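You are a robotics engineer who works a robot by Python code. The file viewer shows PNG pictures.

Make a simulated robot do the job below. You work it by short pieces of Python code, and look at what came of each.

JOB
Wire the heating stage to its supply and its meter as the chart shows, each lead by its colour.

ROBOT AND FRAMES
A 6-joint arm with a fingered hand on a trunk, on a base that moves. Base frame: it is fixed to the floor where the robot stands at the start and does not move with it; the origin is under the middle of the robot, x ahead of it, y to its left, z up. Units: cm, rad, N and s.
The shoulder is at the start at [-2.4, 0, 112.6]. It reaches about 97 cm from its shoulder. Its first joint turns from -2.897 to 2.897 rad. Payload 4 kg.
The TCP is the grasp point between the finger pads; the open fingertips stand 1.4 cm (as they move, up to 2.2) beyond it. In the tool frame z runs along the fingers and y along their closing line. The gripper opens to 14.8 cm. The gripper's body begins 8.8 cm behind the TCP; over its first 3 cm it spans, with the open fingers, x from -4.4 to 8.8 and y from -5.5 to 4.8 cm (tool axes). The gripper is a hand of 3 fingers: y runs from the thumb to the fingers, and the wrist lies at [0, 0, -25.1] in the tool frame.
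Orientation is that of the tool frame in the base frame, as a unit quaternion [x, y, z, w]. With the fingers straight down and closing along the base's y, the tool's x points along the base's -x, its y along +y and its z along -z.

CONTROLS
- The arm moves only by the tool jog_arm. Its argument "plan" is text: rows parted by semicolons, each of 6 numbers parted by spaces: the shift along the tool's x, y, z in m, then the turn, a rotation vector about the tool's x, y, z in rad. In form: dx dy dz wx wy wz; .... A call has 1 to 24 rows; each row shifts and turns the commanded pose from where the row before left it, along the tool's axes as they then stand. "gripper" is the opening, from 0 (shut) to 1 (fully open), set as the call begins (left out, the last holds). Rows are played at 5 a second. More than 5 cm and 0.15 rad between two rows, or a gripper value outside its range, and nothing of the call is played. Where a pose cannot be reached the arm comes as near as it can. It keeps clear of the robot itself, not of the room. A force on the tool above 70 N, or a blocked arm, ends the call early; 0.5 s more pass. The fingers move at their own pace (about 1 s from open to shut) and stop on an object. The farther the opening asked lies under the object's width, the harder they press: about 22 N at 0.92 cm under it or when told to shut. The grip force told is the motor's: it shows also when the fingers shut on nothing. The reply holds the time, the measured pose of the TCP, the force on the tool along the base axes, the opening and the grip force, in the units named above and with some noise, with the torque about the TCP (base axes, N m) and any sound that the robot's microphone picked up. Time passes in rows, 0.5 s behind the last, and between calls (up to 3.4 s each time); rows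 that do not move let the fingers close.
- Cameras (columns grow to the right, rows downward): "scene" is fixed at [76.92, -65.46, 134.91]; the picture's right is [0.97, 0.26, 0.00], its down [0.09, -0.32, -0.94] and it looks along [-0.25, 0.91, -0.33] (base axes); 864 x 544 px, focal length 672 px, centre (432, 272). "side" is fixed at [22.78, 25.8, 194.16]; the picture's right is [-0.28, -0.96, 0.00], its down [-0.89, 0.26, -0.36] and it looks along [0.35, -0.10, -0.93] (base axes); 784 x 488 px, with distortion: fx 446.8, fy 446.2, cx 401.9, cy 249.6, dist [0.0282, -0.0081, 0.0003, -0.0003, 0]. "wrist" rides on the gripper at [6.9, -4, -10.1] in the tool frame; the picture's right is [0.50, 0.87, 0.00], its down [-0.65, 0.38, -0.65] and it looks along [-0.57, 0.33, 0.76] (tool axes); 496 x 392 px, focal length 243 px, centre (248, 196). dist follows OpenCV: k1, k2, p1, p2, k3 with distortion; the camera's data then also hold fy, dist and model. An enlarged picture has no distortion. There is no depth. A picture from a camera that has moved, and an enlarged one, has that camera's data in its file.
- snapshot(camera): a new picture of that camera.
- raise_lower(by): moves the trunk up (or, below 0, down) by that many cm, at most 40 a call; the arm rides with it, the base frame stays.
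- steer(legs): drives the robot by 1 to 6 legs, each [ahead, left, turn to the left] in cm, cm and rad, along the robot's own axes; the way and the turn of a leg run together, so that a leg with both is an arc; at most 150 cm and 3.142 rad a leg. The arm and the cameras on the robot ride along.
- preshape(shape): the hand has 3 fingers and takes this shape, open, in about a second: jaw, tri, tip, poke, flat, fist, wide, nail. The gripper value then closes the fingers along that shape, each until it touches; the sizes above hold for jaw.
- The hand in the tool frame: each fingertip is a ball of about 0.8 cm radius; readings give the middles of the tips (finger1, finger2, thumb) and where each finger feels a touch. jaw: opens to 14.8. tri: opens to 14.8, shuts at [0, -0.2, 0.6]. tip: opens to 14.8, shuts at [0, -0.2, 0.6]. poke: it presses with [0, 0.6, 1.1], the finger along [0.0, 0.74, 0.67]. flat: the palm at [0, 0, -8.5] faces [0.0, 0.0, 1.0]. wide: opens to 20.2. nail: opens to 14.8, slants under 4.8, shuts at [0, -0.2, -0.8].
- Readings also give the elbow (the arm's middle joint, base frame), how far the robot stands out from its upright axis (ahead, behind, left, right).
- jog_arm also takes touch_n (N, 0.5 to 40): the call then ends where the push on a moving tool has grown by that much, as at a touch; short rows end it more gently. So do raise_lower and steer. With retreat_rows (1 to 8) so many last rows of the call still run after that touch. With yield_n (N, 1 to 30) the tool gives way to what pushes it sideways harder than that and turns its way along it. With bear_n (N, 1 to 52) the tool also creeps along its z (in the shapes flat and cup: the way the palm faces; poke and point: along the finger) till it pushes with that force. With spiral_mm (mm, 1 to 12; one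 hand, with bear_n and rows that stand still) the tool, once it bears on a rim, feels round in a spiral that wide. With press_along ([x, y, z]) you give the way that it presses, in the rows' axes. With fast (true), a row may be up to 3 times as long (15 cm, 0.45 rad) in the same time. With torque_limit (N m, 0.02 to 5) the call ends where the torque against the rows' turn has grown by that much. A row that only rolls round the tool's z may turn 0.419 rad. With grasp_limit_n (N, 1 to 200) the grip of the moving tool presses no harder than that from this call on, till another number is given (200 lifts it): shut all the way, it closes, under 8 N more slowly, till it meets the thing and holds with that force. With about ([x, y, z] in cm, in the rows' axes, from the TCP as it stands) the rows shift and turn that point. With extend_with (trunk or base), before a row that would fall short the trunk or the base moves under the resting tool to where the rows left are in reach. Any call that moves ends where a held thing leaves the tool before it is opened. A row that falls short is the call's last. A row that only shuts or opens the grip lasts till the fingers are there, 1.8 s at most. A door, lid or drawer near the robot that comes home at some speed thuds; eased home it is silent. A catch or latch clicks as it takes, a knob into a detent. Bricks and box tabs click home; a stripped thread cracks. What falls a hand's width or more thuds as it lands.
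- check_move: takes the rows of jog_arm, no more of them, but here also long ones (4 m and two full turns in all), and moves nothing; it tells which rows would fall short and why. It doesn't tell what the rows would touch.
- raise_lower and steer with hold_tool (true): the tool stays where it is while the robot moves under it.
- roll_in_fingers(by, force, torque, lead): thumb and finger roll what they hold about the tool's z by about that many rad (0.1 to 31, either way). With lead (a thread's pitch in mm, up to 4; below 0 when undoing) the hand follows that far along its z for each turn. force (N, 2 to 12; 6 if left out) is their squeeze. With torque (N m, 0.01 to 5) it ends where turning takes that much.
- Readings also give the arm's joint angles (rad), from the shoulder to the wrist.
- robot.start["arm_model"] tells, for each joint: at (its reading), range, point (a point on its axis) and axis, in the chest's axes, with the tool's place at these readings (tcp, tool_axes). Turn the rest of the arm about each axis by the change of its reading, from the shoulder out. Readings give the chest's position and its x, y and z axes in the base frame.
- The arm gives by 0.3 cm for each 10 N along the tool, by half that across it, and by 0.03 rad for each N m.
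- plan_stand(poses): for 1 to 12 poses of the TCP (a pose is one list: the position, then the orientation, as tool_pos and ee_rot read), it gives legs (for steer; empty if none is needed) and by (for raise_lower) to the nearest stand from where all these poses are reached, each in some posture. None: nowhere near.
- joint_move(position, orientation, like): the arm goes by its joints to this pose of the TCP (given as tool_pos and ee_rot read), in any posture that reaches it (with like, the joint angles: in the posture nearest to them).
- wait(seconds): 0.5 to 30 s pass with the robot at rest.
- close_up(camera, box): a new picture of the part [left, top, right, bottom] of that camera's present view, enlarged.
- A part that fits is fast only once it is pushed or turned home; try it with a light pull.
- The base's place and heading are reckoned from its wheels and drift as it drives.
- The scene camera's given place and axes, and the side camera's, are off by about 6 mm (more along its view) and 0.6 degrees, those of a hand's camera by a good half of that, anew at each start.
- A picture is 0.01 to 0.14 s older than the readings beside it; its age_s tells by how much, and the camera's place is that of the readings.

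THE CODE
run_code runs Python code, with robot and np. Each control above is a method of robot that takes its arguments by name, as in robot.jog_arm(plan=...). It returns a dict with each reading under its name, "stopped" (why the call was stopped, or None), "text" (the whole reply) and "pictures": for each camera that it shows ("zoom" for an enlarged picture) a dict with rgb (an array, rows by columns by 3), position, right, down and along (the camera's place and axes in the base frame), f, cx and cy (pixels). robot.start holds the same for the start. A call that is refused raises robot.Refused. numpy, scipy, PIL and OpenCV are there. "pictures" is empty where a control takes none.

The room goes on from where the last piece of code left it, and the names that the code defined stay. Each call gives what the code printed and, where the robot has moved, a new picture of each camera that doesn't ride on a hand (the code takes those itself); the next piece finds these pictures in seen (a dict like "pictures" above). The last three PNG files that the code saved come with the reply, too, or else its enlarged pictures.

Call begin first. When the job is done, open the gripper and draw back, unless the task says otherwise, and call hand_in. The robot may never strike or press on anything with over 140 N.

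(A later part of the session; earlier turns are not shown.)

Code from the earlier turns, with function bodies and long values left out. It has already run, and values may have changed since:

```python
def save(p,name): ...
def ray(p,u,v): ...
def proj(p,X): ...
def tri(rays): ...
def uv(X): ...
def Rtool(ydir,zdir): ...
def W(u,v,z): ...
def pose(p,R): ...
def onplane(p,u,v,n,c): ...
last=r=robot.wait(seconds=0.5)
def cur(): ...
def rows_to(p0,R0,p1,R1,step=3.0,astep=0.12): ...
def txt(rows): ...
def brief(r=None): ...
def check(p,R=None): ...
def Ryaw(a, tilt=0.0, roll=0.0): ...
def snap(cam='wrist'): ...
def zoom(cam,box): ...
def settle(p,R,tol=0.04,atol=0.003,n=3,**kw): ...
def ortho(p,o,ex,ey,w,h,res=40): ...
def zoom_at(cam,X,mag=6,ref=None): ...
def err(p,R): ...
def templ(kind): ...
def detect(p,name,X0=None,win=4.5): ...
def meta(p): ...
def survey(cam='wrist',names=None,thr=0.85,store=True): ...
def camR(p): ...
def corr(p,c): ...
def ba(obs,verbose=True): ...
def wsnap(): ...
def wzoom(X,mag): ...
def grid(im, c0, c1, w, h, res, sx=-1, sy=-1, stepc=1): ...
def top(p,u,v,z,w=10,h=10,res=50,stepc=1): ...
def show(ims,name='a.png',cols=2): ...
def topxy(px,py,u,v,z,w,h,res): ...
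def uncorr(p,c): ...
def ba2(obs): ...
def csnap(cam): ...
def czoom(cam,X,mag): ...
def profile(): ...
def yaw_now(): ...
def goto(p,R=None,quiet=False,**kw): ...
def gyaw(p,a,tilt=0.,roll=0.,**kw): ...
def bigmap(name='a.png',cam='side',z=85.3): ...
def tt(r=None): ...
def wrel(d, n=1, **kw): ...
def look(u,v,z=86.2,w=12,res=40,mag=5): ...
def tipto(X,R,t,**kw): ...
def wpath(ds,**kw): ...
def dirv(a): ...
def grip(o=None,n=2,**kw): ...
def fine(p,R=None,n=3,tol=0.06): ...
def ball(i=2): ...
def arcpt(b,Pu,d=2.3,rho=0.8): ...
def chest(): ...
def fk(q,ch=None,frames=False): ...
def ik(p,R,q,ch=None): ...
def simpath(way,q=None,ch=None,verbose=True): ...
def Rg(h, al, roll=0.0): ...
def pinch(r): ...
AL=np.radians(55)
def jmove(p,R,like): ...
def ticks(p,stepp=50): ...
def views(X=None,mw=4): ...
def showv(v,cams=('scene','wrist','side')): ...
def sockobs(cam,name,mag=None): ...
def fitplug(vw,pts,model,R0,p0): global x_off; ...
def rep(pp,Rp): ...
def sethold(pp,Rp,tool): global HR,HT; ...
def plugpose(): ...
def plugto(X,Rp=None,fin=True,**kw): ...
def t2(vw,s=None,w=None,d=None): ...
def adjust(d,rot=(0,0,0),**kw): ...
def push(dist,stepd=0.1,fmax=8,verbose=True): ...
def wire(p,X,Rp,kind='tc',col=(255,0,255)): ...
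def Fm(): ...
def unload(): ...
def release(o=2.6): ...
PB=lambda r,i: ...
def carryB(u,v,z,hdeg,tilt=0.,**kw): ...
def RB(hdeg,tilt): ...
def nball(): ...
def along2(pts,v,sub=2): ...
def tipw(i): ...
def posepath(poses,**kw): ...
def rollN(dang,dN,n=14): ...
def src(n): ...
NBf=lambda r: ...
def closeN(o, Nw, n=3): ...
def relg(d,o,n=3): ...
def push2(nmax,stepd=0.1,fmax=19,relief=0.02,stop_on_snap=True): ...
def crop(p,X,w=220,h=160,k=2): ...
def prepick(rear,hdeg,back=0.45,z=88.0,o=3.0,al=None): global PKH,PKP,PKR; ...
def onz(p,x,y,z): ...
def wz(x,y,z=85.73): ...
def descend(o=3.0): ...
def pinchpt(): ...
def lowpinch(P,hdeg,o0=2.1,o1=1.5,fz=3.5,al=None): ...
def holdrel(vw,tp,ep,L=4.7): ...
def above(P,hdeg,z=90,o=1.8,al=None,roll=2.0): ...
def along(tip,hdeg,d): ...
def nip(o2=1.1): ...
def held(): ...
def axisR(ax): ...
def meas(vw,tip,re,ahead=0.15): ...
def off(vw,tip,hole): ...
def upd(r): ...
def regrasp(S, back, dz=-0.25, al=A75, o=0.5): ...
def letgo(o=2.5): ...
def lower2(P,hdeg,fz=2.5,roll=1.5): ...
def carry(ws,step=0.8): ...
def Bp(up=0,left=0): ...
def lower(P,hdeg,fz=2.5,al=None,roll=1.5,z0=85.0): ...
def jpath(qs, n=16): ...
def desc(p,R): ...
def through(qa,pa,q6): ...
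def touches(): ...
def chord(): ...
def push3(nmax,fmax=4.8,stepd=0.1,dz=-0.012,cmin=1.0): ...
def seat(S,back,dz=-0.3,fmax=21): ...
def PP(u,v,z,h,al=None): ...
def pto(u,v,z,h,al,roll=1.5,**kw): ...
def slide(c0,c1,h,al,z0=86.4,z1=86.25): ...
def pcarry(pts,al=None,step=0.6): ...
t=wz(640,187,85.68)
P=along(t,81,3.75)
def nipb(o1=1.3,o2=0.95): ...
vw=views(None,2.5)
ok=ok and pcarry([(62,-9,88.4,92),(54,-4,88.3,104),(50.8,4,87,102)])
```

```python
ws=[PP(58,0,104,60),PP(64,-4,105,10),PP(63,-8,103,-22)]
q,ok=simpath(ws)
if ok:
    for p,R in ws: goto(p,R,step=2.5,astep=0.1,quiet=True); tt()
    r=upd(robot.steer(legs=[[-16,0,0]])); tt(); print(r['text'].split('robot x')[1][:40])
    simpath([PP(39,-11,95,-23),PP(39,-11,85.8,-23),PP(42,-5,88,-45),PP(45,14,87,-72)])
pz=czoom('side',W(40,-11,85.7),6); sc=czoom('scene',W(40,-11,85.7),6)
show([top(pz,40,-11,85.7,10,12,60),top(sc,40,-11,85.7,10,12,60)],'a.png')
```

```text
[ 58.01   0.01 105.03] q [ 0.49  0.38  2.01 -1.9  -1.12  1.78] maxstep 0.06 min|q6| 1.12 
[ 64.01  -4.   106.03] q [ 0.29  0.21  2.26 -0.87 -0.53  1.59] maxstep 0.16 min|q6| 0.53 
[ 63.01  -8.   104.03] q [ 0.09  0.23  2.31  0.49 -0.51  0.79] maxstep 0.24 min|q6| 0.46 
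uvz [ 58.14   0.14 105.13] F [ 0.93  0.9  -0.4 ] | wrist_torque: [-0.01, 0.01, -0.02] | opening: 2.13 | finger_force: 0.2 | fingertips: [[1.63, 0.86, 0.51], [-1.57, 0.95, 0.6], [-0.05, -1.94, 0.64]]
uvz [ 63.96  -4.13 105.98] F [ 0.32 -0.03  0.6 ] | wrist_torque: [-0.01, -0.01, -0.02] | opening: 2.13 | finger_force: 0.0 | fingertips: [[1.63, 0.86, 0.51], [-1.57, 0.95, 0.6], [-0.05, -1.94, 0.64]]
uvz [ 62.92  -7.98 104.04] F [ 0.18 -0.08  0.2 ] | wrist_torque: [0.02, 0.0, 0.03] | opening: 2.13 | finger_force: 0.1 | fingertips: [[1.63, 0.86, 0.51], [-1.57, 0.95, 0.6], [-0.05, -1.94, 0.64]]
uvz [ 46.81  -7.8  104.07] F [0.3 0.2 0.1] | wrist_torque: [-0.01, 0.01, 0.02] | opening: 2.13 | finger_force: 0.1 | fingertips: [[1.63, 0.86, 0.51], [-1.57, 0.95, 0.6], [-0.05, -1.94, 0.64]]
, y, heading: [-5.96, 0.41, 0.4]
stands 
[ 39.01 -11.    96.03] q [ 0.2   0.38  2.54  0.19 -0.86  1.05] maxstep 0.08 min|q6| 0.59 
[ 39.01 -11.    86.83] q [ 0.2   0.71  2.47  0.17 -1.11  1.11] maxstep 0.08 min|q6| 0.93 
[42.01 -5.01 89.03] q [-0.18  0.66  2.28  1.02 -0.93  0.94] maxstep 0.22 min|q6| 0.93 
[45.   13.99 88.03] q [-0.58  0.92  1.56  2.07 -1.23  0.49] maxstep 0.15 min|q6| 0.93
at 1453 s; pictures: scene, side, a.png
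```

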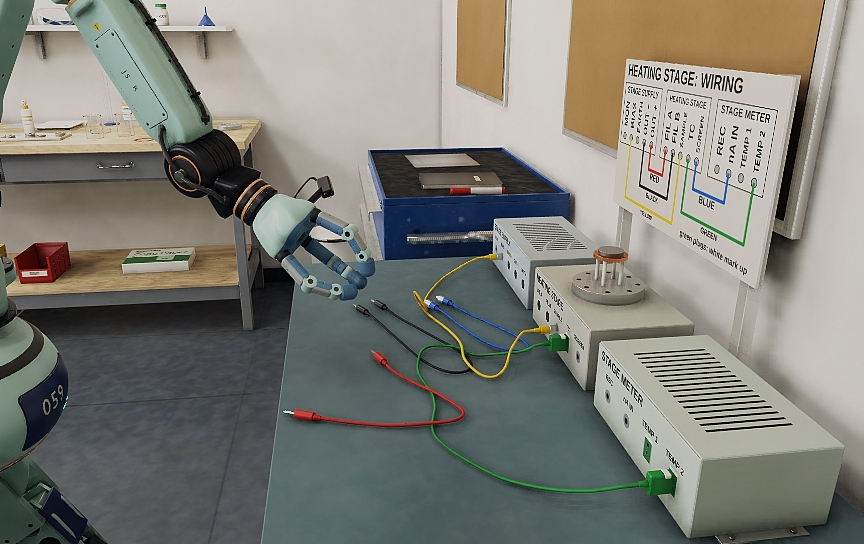

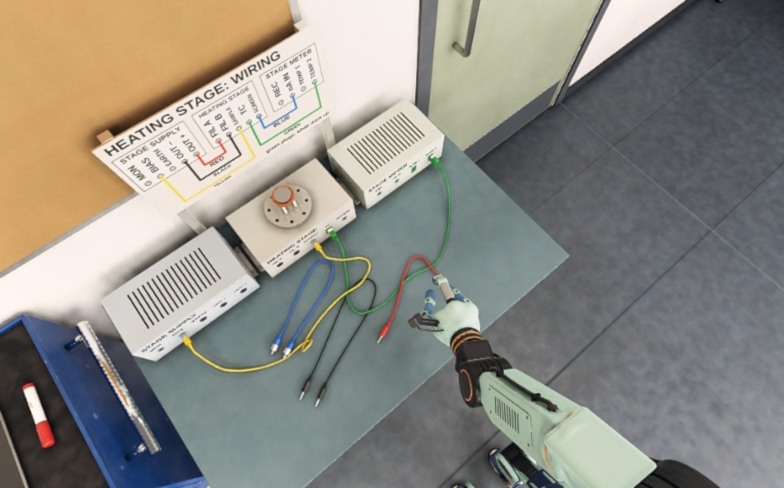

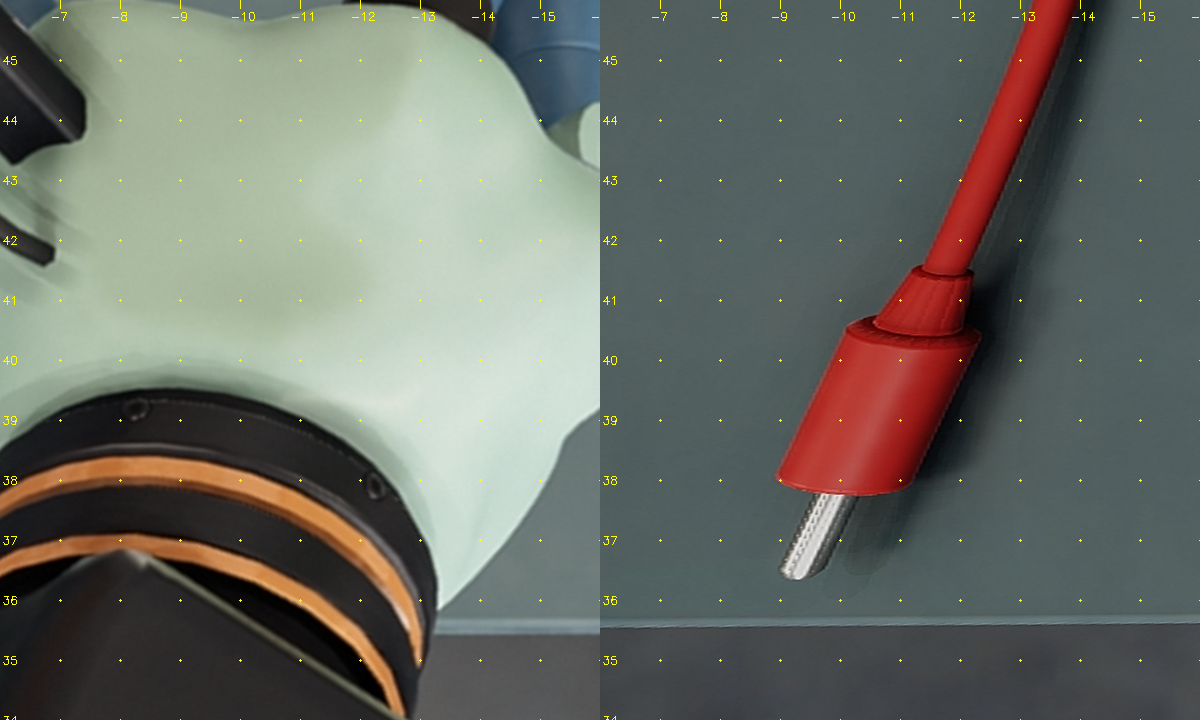

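```python
P=along((36.4,-9.35),154.3,3.1); print(P)
grip(2.8,2); grip(1.85,4)
q,ok=simpath([PP(44,-11,94,-26),PP(*P,88.6,-26),PP(*P,85.8,-26)])
if ok:
    pto(44,-11,94,-26,AL,step=1.5,astep=0.08)
    pto(*P,88.6,-26,AL,step=0.8,touch_n=4)
vw=views(W(*P,85.7),2.5); showv(vw)
```

```text
[ 39.19 -10.69]
[ 44.01 -11.01  95.03] q [ 0.14  0.46  2.38  0.34 -0.78  0.99] maxstep 0.06 min|q6| 0.59 
[ 39.2  -10.7   89.63] q [ 0.15  0.61  2.49  0.27 -1.03  1.1 ] maxstep 0.09 min|q6| 0.86 
[ 39.2  -10.7   86.83] q [ 0.15  0.71  2.46  0.26 -1.1   1.12] maxstep 0.05 min|q6| 1.07 
   pinch [ 43.98 -11.19  94.09] F [-0.05  0.13 -0.1 ] []
   pinch [ 39.12 -10.42  88.52] F [ 0.43 -0.51  0.2 ] []
at 1460 s; pictures: scene, side, a.png, b.png, c.png
```

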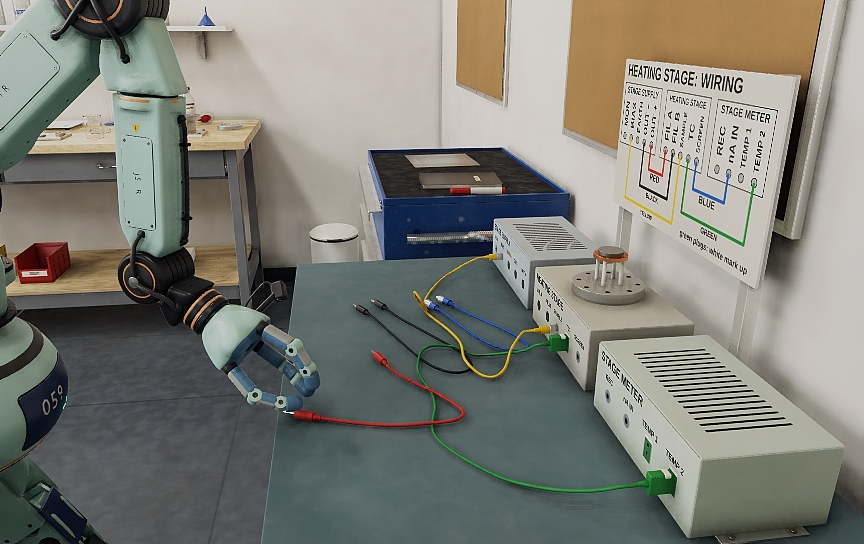

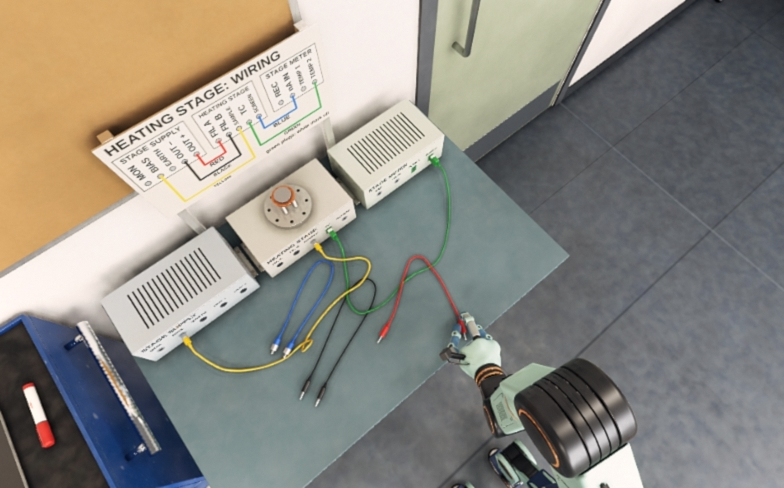

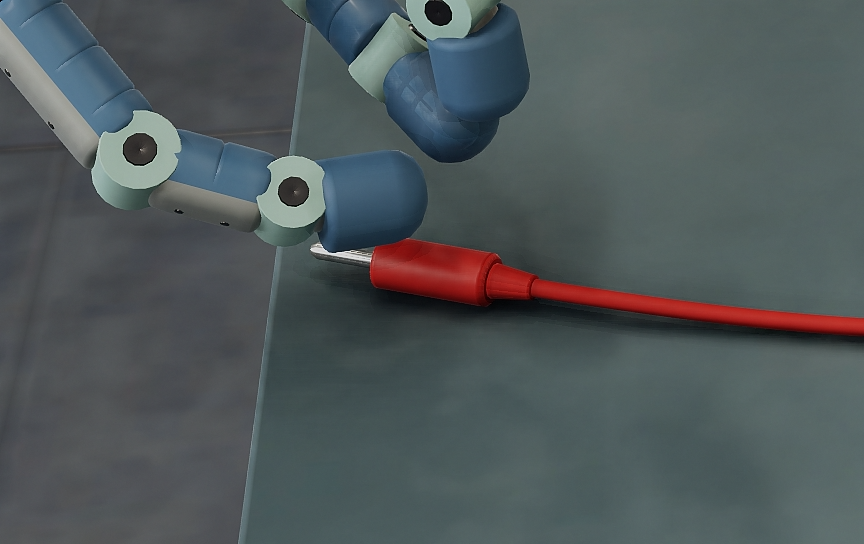

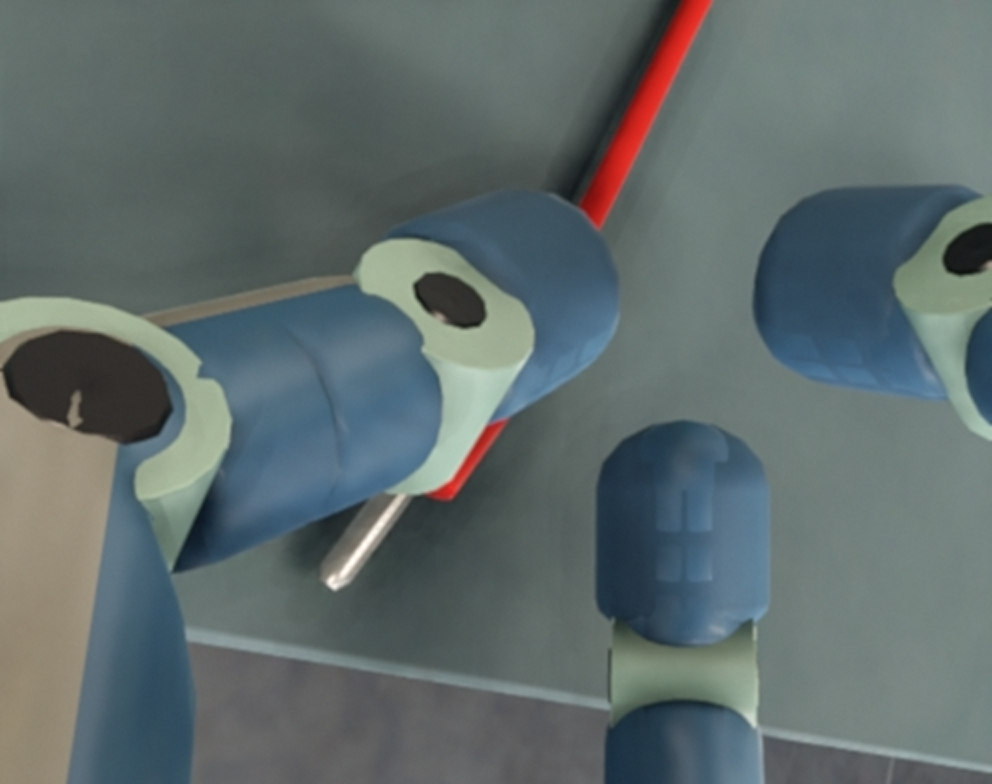

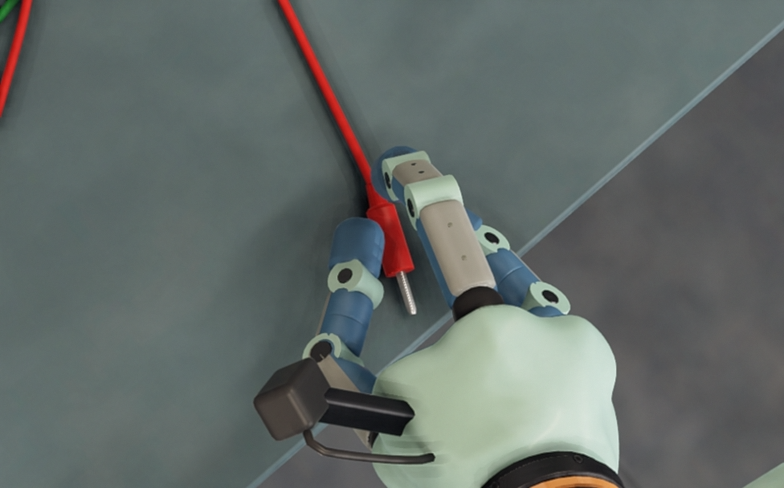

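```python
t=wz(333,580,85.68); print(t, wz(597,210,85.55), onz(vw['side'],413,312,85.68))
P=along(t,154.3,3.15); print(P)
lower(P,-25.7)
def nipb(o0=1.53,o1=1.2,o2=0.88):
    relg((0,0,-0.13),o0,2); print('chord',chord())
    relg((0,0,-0.08),o1,2); print('chord',chord())
    wrel((0,0,0.55),4); print('chord',chord(),last['finger_force'])
    grip(o2,3); tt(); print('chord',chord(),held())
nipb()
wrel((0.5,-0.2,0.8),4); tt(); print(chord(),held())
```

```text
[36.42 -9.17 85.68] [ 42.15 -11.7   85.55] [36.57 -9.53 85.68]
[ 39.25 -10.54]
at [array([ 40.51, -11.29,  88.31]), array([ 38.53, -11.95,  86.17]), array([39.9 , -9.3 , 86.31])]
uvz [ 39.16 -10.41  86.82] F [0.37 0.27 2.89] | wrist_torque: [0.04, -0.03, -0.04] | opening: 1.77 | finger_force: 0.1 | fingertips: [[1.44, 0.79, 0.67], [-1.4, 0.87, 0.59], [0.03, -1.73, 0.68]] | touch: [-, [-2.14, 0.78, 1.06], [-0.53, -1.83, 1.49]]
down [array([ 40.5 , -11.06,  87.78]), array([ 38.57, -11.71,  85.81]), array([39.91, -9.06, 85.78])]
uvz [ 39.21 -10.57  86.69] F [-0.38  0.38  3.2 ] | wrist_torque: [0.05, 0.0, 0.0] | opening: 1.58 | finger_force: 2.2 | fingertips: [[1.06, 0.56, 0.5], [-1.23, 0.86, 0.55], [0.03, -1.37, 0.48]] | touch: [-, [-1.22, 0.33, 0.73], [-0.4, -1.29, 1.15]]
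    [array([ 40.21, -11.02,  87.39]), array([ 38.71, -11.81,  85.82]), array([39.77, -9.47, 85.91])]
chord 1.8636523280912671
uvz [ 39.07 -10.52  86.71] F [-0.02  1.97  4.8 ] | wrist_torque: [0.08, -0.01, 0.01] | opening: 1.32 | finger_force: 3.0 | fingertips: [[0.57, 0.3, 0.17], [-1.0, 0.82, 0.56], [-0.03, -1.2, 0.5]] | touch: [-, [-0.91, 0.19, 0.63], [-0.42, -0.96, 0.87]]
    [array([ 39.53, -10.73,  87.14]), array([ 38.73, -11.67,  85.98]), array([39.58, -9.6 , 85.94])]
chord 1.2728707711311467
chord 1.14564392373896 3.1
uvz [ 39.04 -10.64  87.2 ] F [-0.01 -0.03 -0.01] | wrist_torque: [-0.02, 0.01, 0.01] | opening: 1.19 | finger_force: 4.2 | fingertips: [[0.54, 0.33, 0.35], [-1.14, 0.77, 0.54], [0.09, -1.31, 0.53]] | touch: [-, [-0.85, 0.17, 0.57], [-0.42, -0.87, 0.54]]
chord 1.1257886124845995 True
uvz [ 39.62 -10.84  87.9 ] F [-0.67  0.72 -0.5 ] | wrist_torque: [-0.03, 0.0, -0.04] | opening: 1.16 | finger_force: 2.9 | fingertips: [[0.65, 0.34, 0.31], [-1.11, 0.68, 0.63], [-0.01, -1.3, 0.52]] | touch: [-, [-1.03, 0.06, 0.7], [-0.37, -0.91, 0.54]]
1.1841030360572513 True
at 1476 s; pictures: scene, side
```

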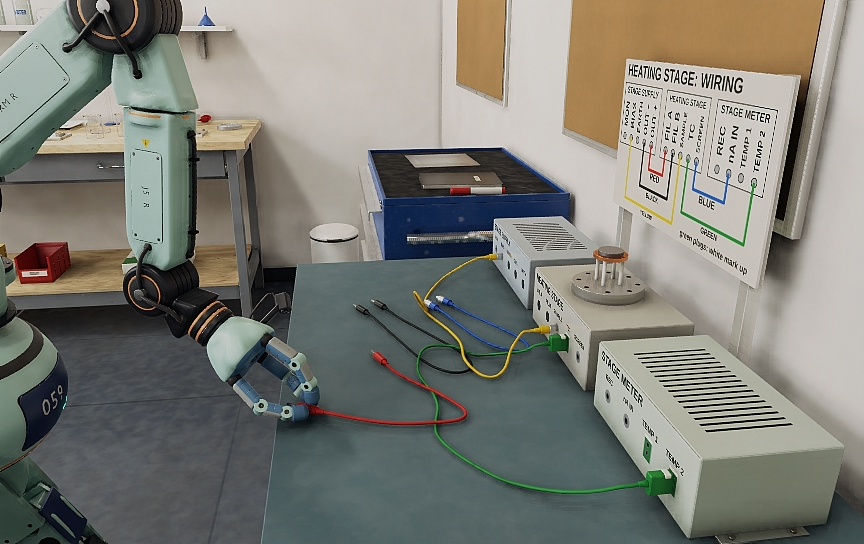

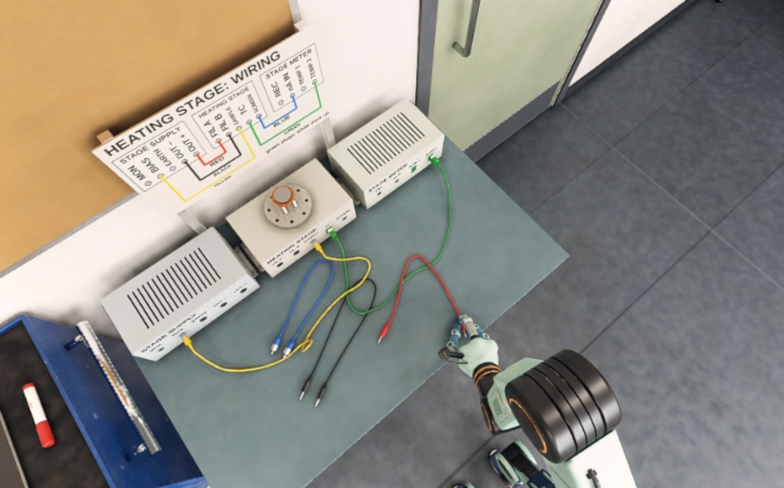

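```python
ok=pcarry([(42,-6,87.2,-44),(44,2,87.5,-64),(45.3,12,87.0,-77)])
bigmap('a.png')
```

```text
uvz [41.84 -5.72 88.15] F [-0.22 -0.77 -0.9 ] | wrist_torque: [0.02, 0.0, 0.0] | opening: 1.19 | finger_force: 3.3 | fingertips: [[0.65, 0.34, 0.31], [-1.13, 0.68, 0.5], [-0.01, -1.3, 0.52]] | touch: [-, [-1.01, 0.11, 0.71], [-0.42, -0.9, 0.56]]
uvz [44.12  1.99 88.25] F [ 0.27 -0.88  0.4 ] | wrist_torque: [0.0, 0.01, -0.01] | opening: 1.09 | finger_force: 3.6 | fingertips: [[0.65, 0.34, 0.31], [-1.12, 0.7, 0.63], [-0.01, -1.16, 0.46]] | touch: [-, [-0.99, 0.0, 0.7], [-0.4, -0.83, 0.61]]
uvz [45.31 11.9  87.92] F [ 0.38  1.14 -0.3 ] | wrist_torque: [-0.03, 0.0, -0.01] | opening: 1.05 | finger_force: 3.4 | fingertips: [[0.7, 0.46, 0.33], [-1.06, 0.65, 0.46], [0.05, -1.36, 0.59]] | touch: [-, [-0.97, 0.11, 0.67], [-0.41, -0.79, 0.63]]
at 1486 s; pictures: scene, side, a.png
```

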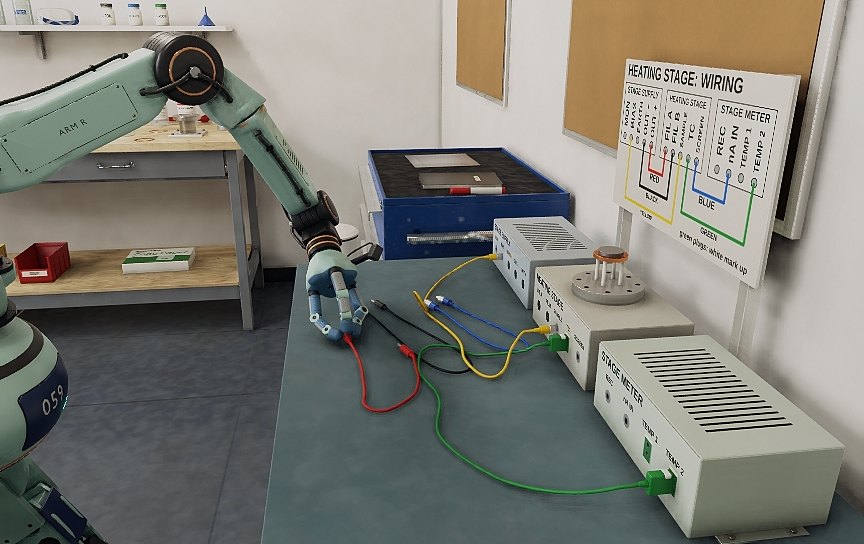

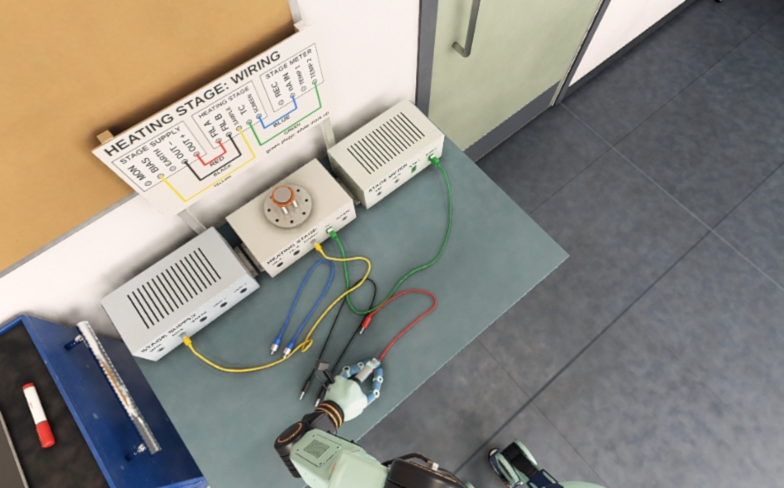

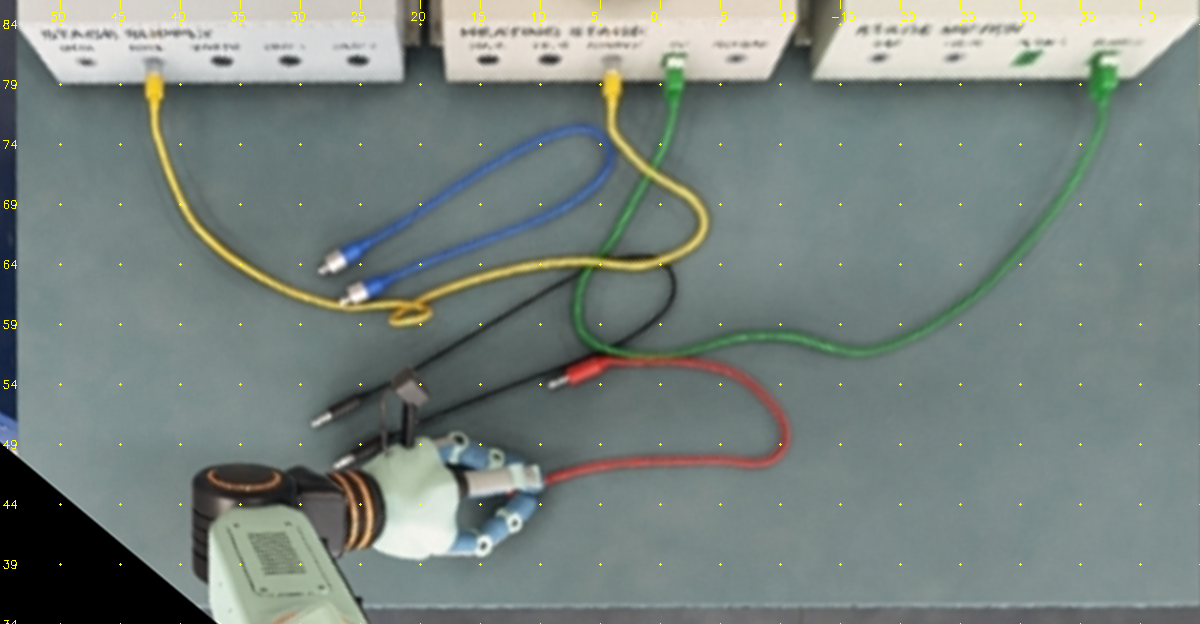

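```python
ok=pcarry([(47.6,12.5,86.8,-80)])
wrel((0,0,-0.75),6,touch_n=2.5); tt()
relg((0,0,0.3),2.3,2)
a=czoom('scene',W(47,10,85.7),4)
relg((0,0,0.9),5,3)
upd(robot.wait(seconds=3))
b=czoom('scene',W(47,10,85.7),4)
show([a,b],'a.png')
```

```text
uvz [47.39 12.64 87.64] F [ 0.09  0.72 -0.6 ] | wrist_torque: [0.02, 0.01, -0.03] | opening: 1.05 | finger_force: 3.3 | fingertips: [[0.7, 0.46, 0.33], [-1.06, 0.65, 0.46], [0.05, -1.36, 0.59]] | touch: [-, [-1.01, 0.09, 0.71], [-0.4, -0.78, 0.64]]
uvz [47.42 12.54 86.84] F [-0.67 -0.04  0.1 ] | wrist_torque: [-0.03, 0.01, -0.02] | opening: 1.05 | finger_force: 2.7 | fingertips: [[0.7, 0.46, 0.33], [-1.06, 0.65, 0.46], [0.05, -1.36, 0.59]] | touch: [-, [-0.98, 0.07, 0.65], [-0.36, -0.79, 0.74]]
uvz [47.33 12.7  87.32] F [ 0.32 -0.03  0.2 ] | wrist_torque: [0.01, 0.0, -0.06] | opening: 2.18 | finger_force: 0.1 | fingertips: [[1.59, 0.95, 0.47], [-1.62, 0.96, 0.53], [0.08, -1.9, 0.55]]
    [array([47.53, 11.26, 88.57]), array([45.72, 12.52, 86.22]), array([49.01, 13.05, 86.32])]
uvz [47.47 12.66 88.17] F [ 0.77 -0.22 -0.3 ] | wrist_torque: [0.0, 0.02, 0.0] | opening: 4.94 | finger_force: 0.1 | fingertips: [[2.76, 1.52, 0.67], [-2.78, 1.6, 0.6], [-0.02, -3.28, 0.63]]
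    [array([47.88, 10.35, 90.37]), array([44.7 , 12.62, 86.44]), array([50.22, 13.57, 86.52])]
at 1493 s; pictures: scene, side, a.png
```

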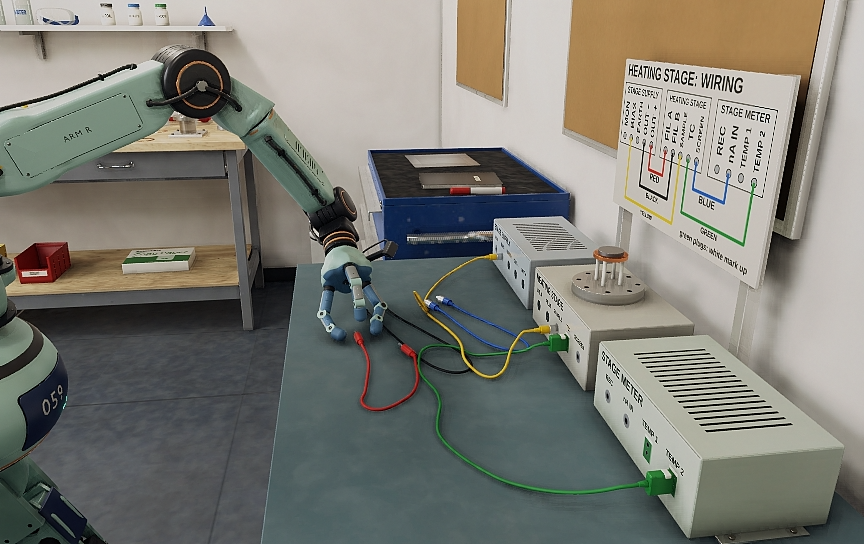

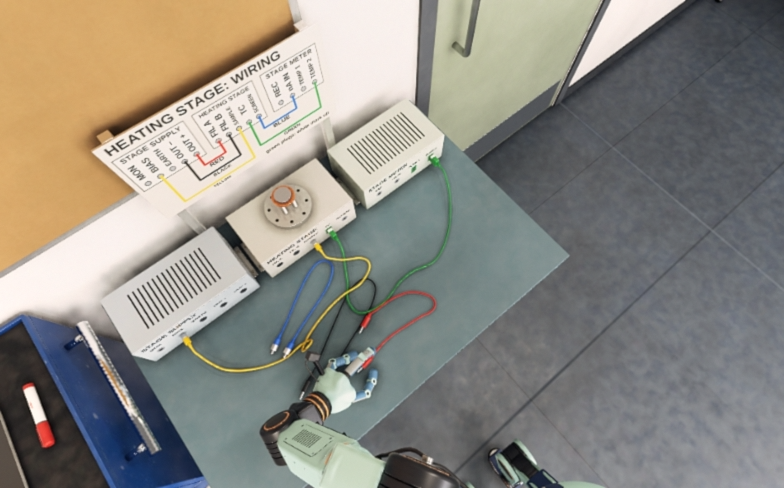

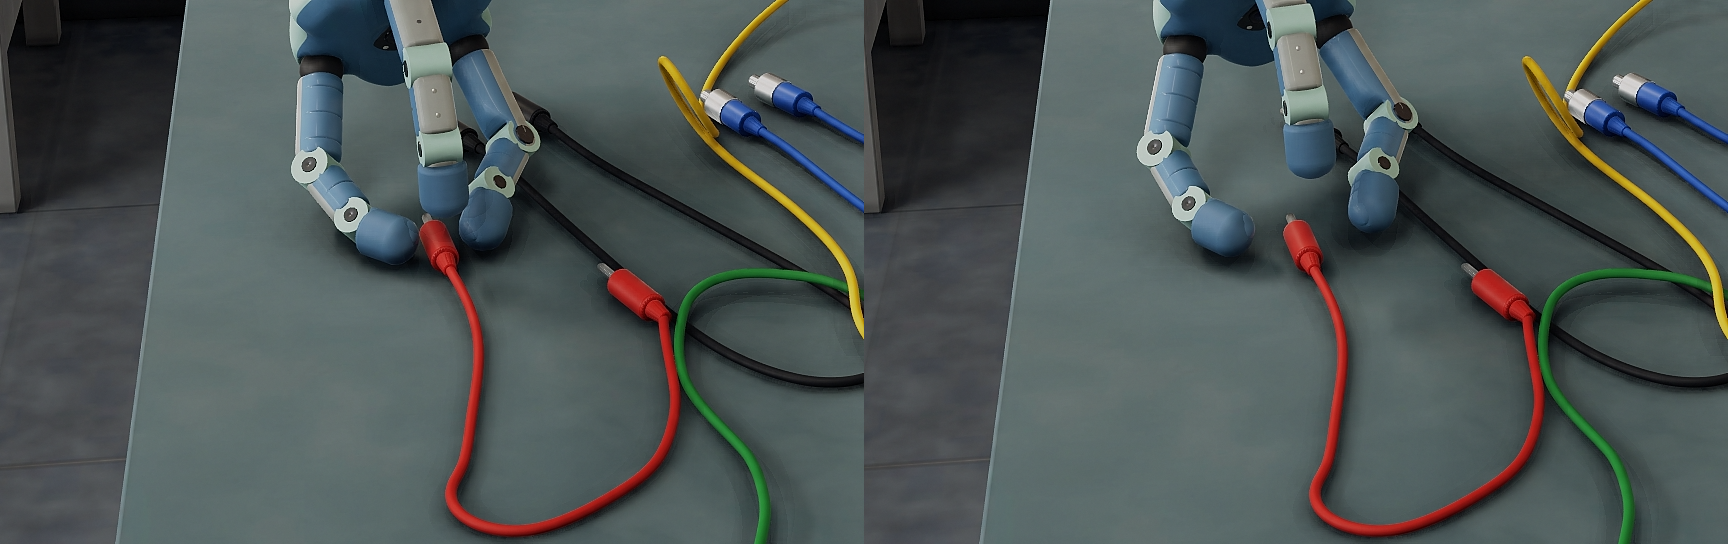

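```python
wrel((0,0,6),4); grip(2.8,2)
ws=[PP(48,10,102,-60),PP(50,12,105,-10),PP(49,16,105,45)]
q,ok=simpath(ws)
if ok:
    for p,R in ws: goto(p,R,step=2.5,astep=0.1,quiet=True); tt()
    r=upd(robot.steer(legs=[[15.5,0,0]])); tt(); print(r['text'].split('robot x')[1][:40])
    P=along((63.35,28.4),119.5,3.15)
    q,ok=simpath([PP(*P,102,85),PP(*P,96,119.5),PP(*P,85.8,119.5)])
    if ok:
        goto(*PP(*P,102,85),step=2.5,astep=0.1,quiet=True); goto(*PP(*P,97,119.5),step=2,astep=0.08,quiet=True,touch_n=5); tt()
```

```text
[ 48.01   9.99 103.03] q [-0.51  0.55  1.76  1.95 -1.16  0.23] maxstep 0.10 min|q6| 1.16 
[ 50.01  12.   106.03] q [-0.34  0.26  2.18  0.97 -0.53  0.42] maxstep 0.15 min|q6| 0.53 
[ 49.01  16.01 106.03] q [ 0.03  0.3   2.09 -1.38 -0.66  1.83] maxstep 0.27 min|q6| 0.39 
uvz [ 47.92  10.11 103.15] F [ 0.33  0.51 -0.2 ] | wrist_torque: [-0.01, -0.04, -0.04] | opening: 2.79 | finger_force: 0.1 | fingertips: [[1.88, 1.03, 0.57], [-1.87, 1.14, 0.63], [0.05, -2.15, 0.55]]
uvz [ 49.91  11.98 105.84] F [ 0.55  0.52 -0.2 ] | wrist_torque: [0.0, 0.01, 0.01] | opening: 2.79 | finger_force: 0.0 | fingertips: [[1.88, 1.03, 0.57], [-1.87, 1.14, 0.63], [0.05, -2.15, 0.55]]
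uvz [ 48.96  15.98 106.27] F [-0.85  0.04 -1.  ] | wrist_torque: [0.0, 0.01, -0.02] | opening: 2.79 | finger_force: 0.0 | fingertips: [[1.88, 1.03, 0.57], [-1.87, 1.14, 0.63], [0.05, -2.15, 0.55]]
uvz [ 64.41  16.06 106.25] F [ 0.5  -0.11  0.6 ] | wrist_torque: [-0.01, 0.0, 0.01] | opening: 2.79 | finger_force: 0.1 | fingertips: [[1.88, 1.03, 0.57], [-1.87, 1.14, 0.63], [0.05, -2.15, 0.55]]
, y, heading: [7.84, 6.49, 0.401]
stands
[ 64.9   25.67 103.03] q [-0.05  0.62  1.6  -1.97 -1.08  1.99] maxstep 0.09 min|q6| 0.71 
[64.9  25.67 97.03] q [-0.08  1.03  0.95 -2.32 -1.59  1.95] maxstep 0.12 min|q6| 1.14 
[64.9  25.67 86.83] q [-0.07  1.22  0.86 -2.32 -1.52  1.87] maxstep 0.04 min|q6| 1.52 
uvz [64.93 25.57 98.38] F [0.13 0.05 0.2 ] | wrist_torque: [0.0, 0.0, -0.01] | opening: 2.79 | finger_force: 0.0 | fingertips: [[1.88, 1.03, 0.57], [-1.87, 1.14, 0.63], [0.05, -2.15, 0.55]]
at 1509 s; pictures: scene, side
```

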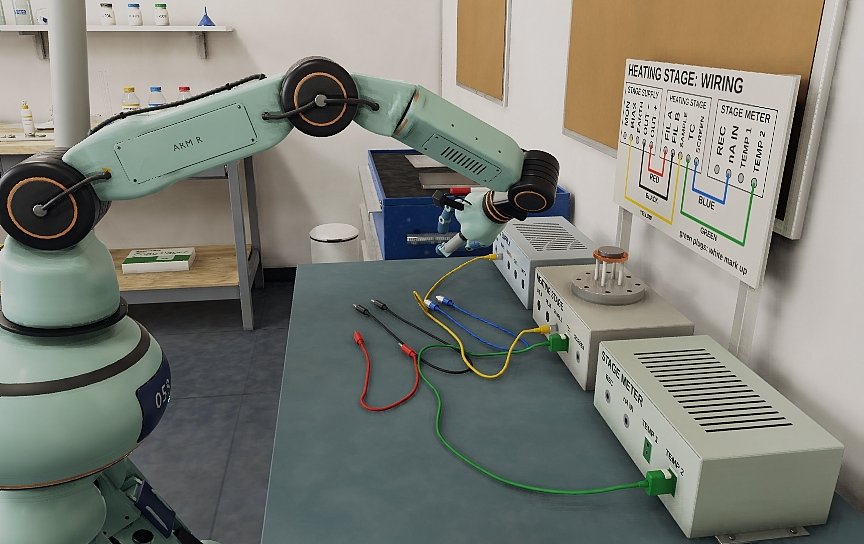

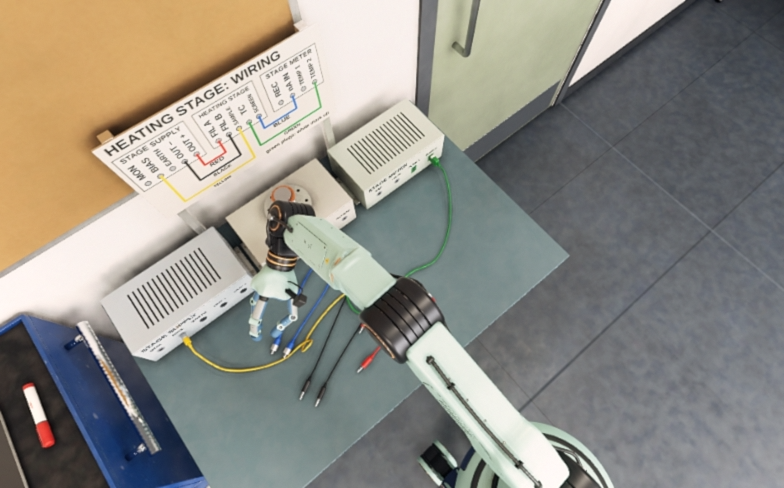

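```python
A40=np.radians(40)
grip(2.1,4)
q,ok=simpath([PP(*P,95,119.5,A40),PP(*P,86,119.5,A40),PP(67.3,27,86,105,A40),PP(67.3,27,85.8,105,AL)])
if ok:
    pto(*P,95,119.5,A40,step=1.5,astep=0.08)
    pto(*P,88.8,119.5,A40,step=0.8,touch_n=4)
vw=views(W(*P,85.7),2.5); showv(vw)
```

```text
[64.76 25.9  95.99] q [-0.14  0.91  1.08 -2.5  -1.38  2.  ] maxstep 0.07 min|q6| 1.38 
[64.76 25.9  86.99] q [-0.14  1.06  1.05 -2.49 -1.28  1.92] maxstep 0.04 min|q6| 1.28 
[67.23 27.27 86.99] q [-0.14  1.02  1.14 -2.37 -1.11  2.05] maxstep 0.06 min|q6| 1.11 
[67.3  27.01 86.83] q [-0.07  1.14  1.04 -2.17 -1.3   1.91] maxstep 0.07 min|q6| 1.17 
   pinch [65.01 25.67 94.8 ] F [1.02 0.1  0.  ] []
   pinch [64.74 25.84 88.87] F [-0.01  0.22  0.  ] []
at 1515 s; pictures: scene, side, a.png, b.png, c.png
```

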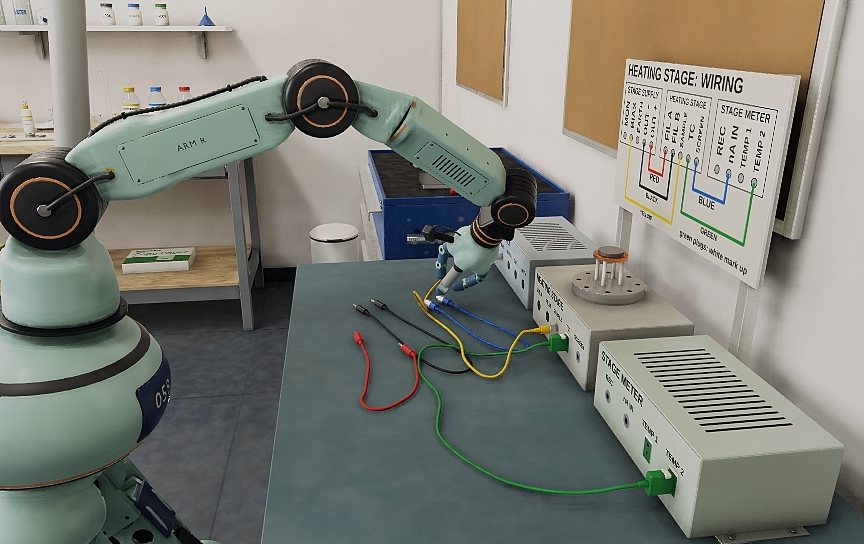

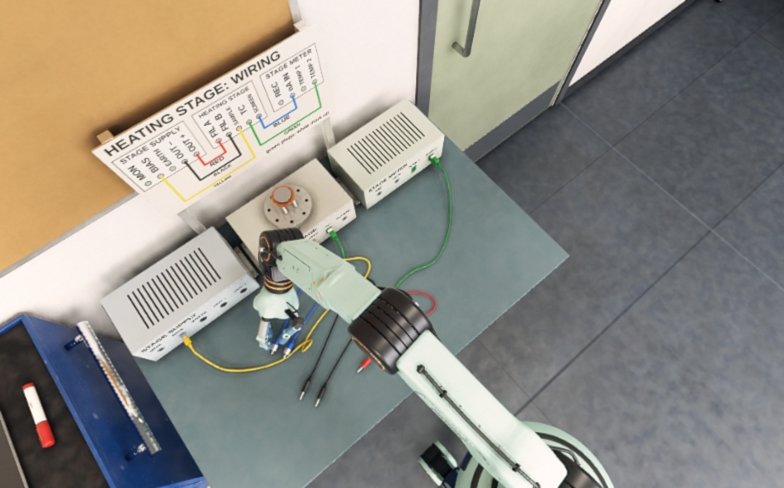

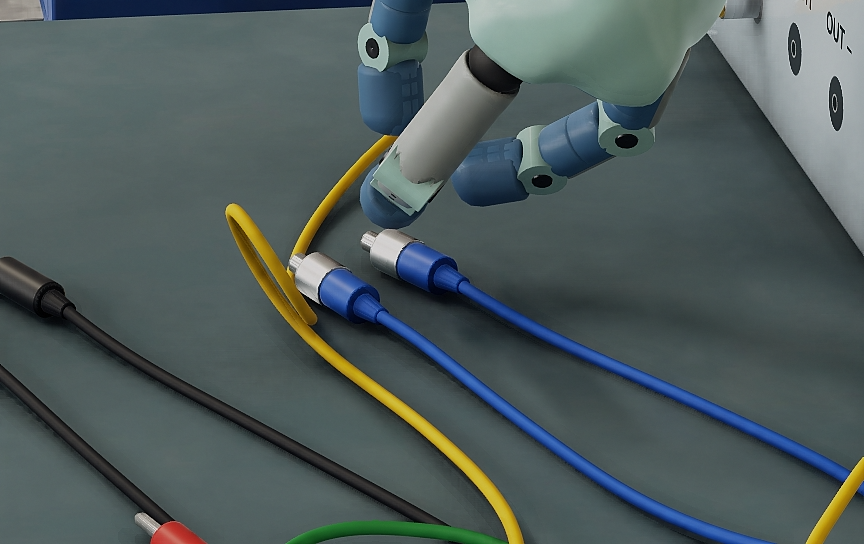

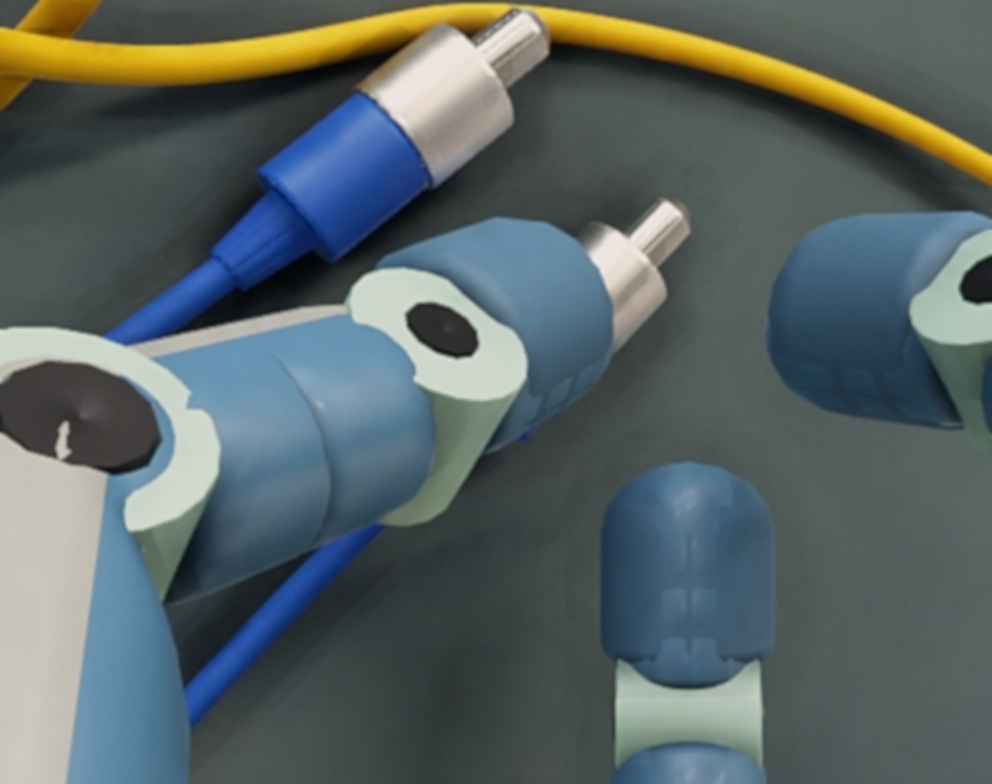

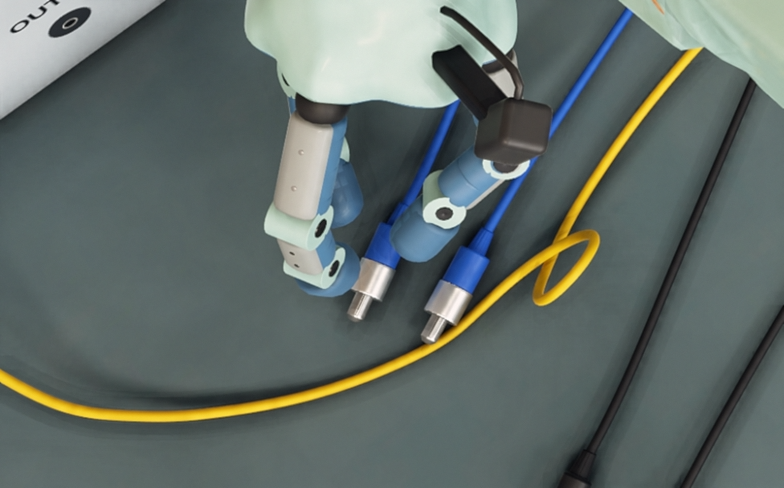

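```python
t=wz(678,212,85.7); print(t,'B tip',wz(535,22,85.7),'B re',wz(229,274,85.65))
P=along(t,119.5,2.7); n=np.array([0.87,0.49])
slide(P+0.1*n,P+2.8*n,119.5,A40,z0=86.55,z1=86.3)
vw=views(W(*(P+2.6*n),85.7),2.5); showv(vw)
```

```text
[63.12 28.77 85.7 ] B tip [60.48 27.02 85.7 ] B re [62.74 22.71 85.65]
   pinch [64.52 26.46 88.64] F [ 0.28  0.64 -0.1 ] []
   pinch [64.62 26.46 87.59] F [ 0.97  0.24 -0.3 ] []
   pinch [64.56 26.66 86.46] F [ 0.21 -0.53  0.  ] []
   pinch [66.7  27.58 86.48] F [-0.56 -0.3   1.  ] ['touch: [-, -, [-0.51, -1.55, 0.86]]']
at 1522 s; pictures: scene, side, a.png, b.png, c.png
```

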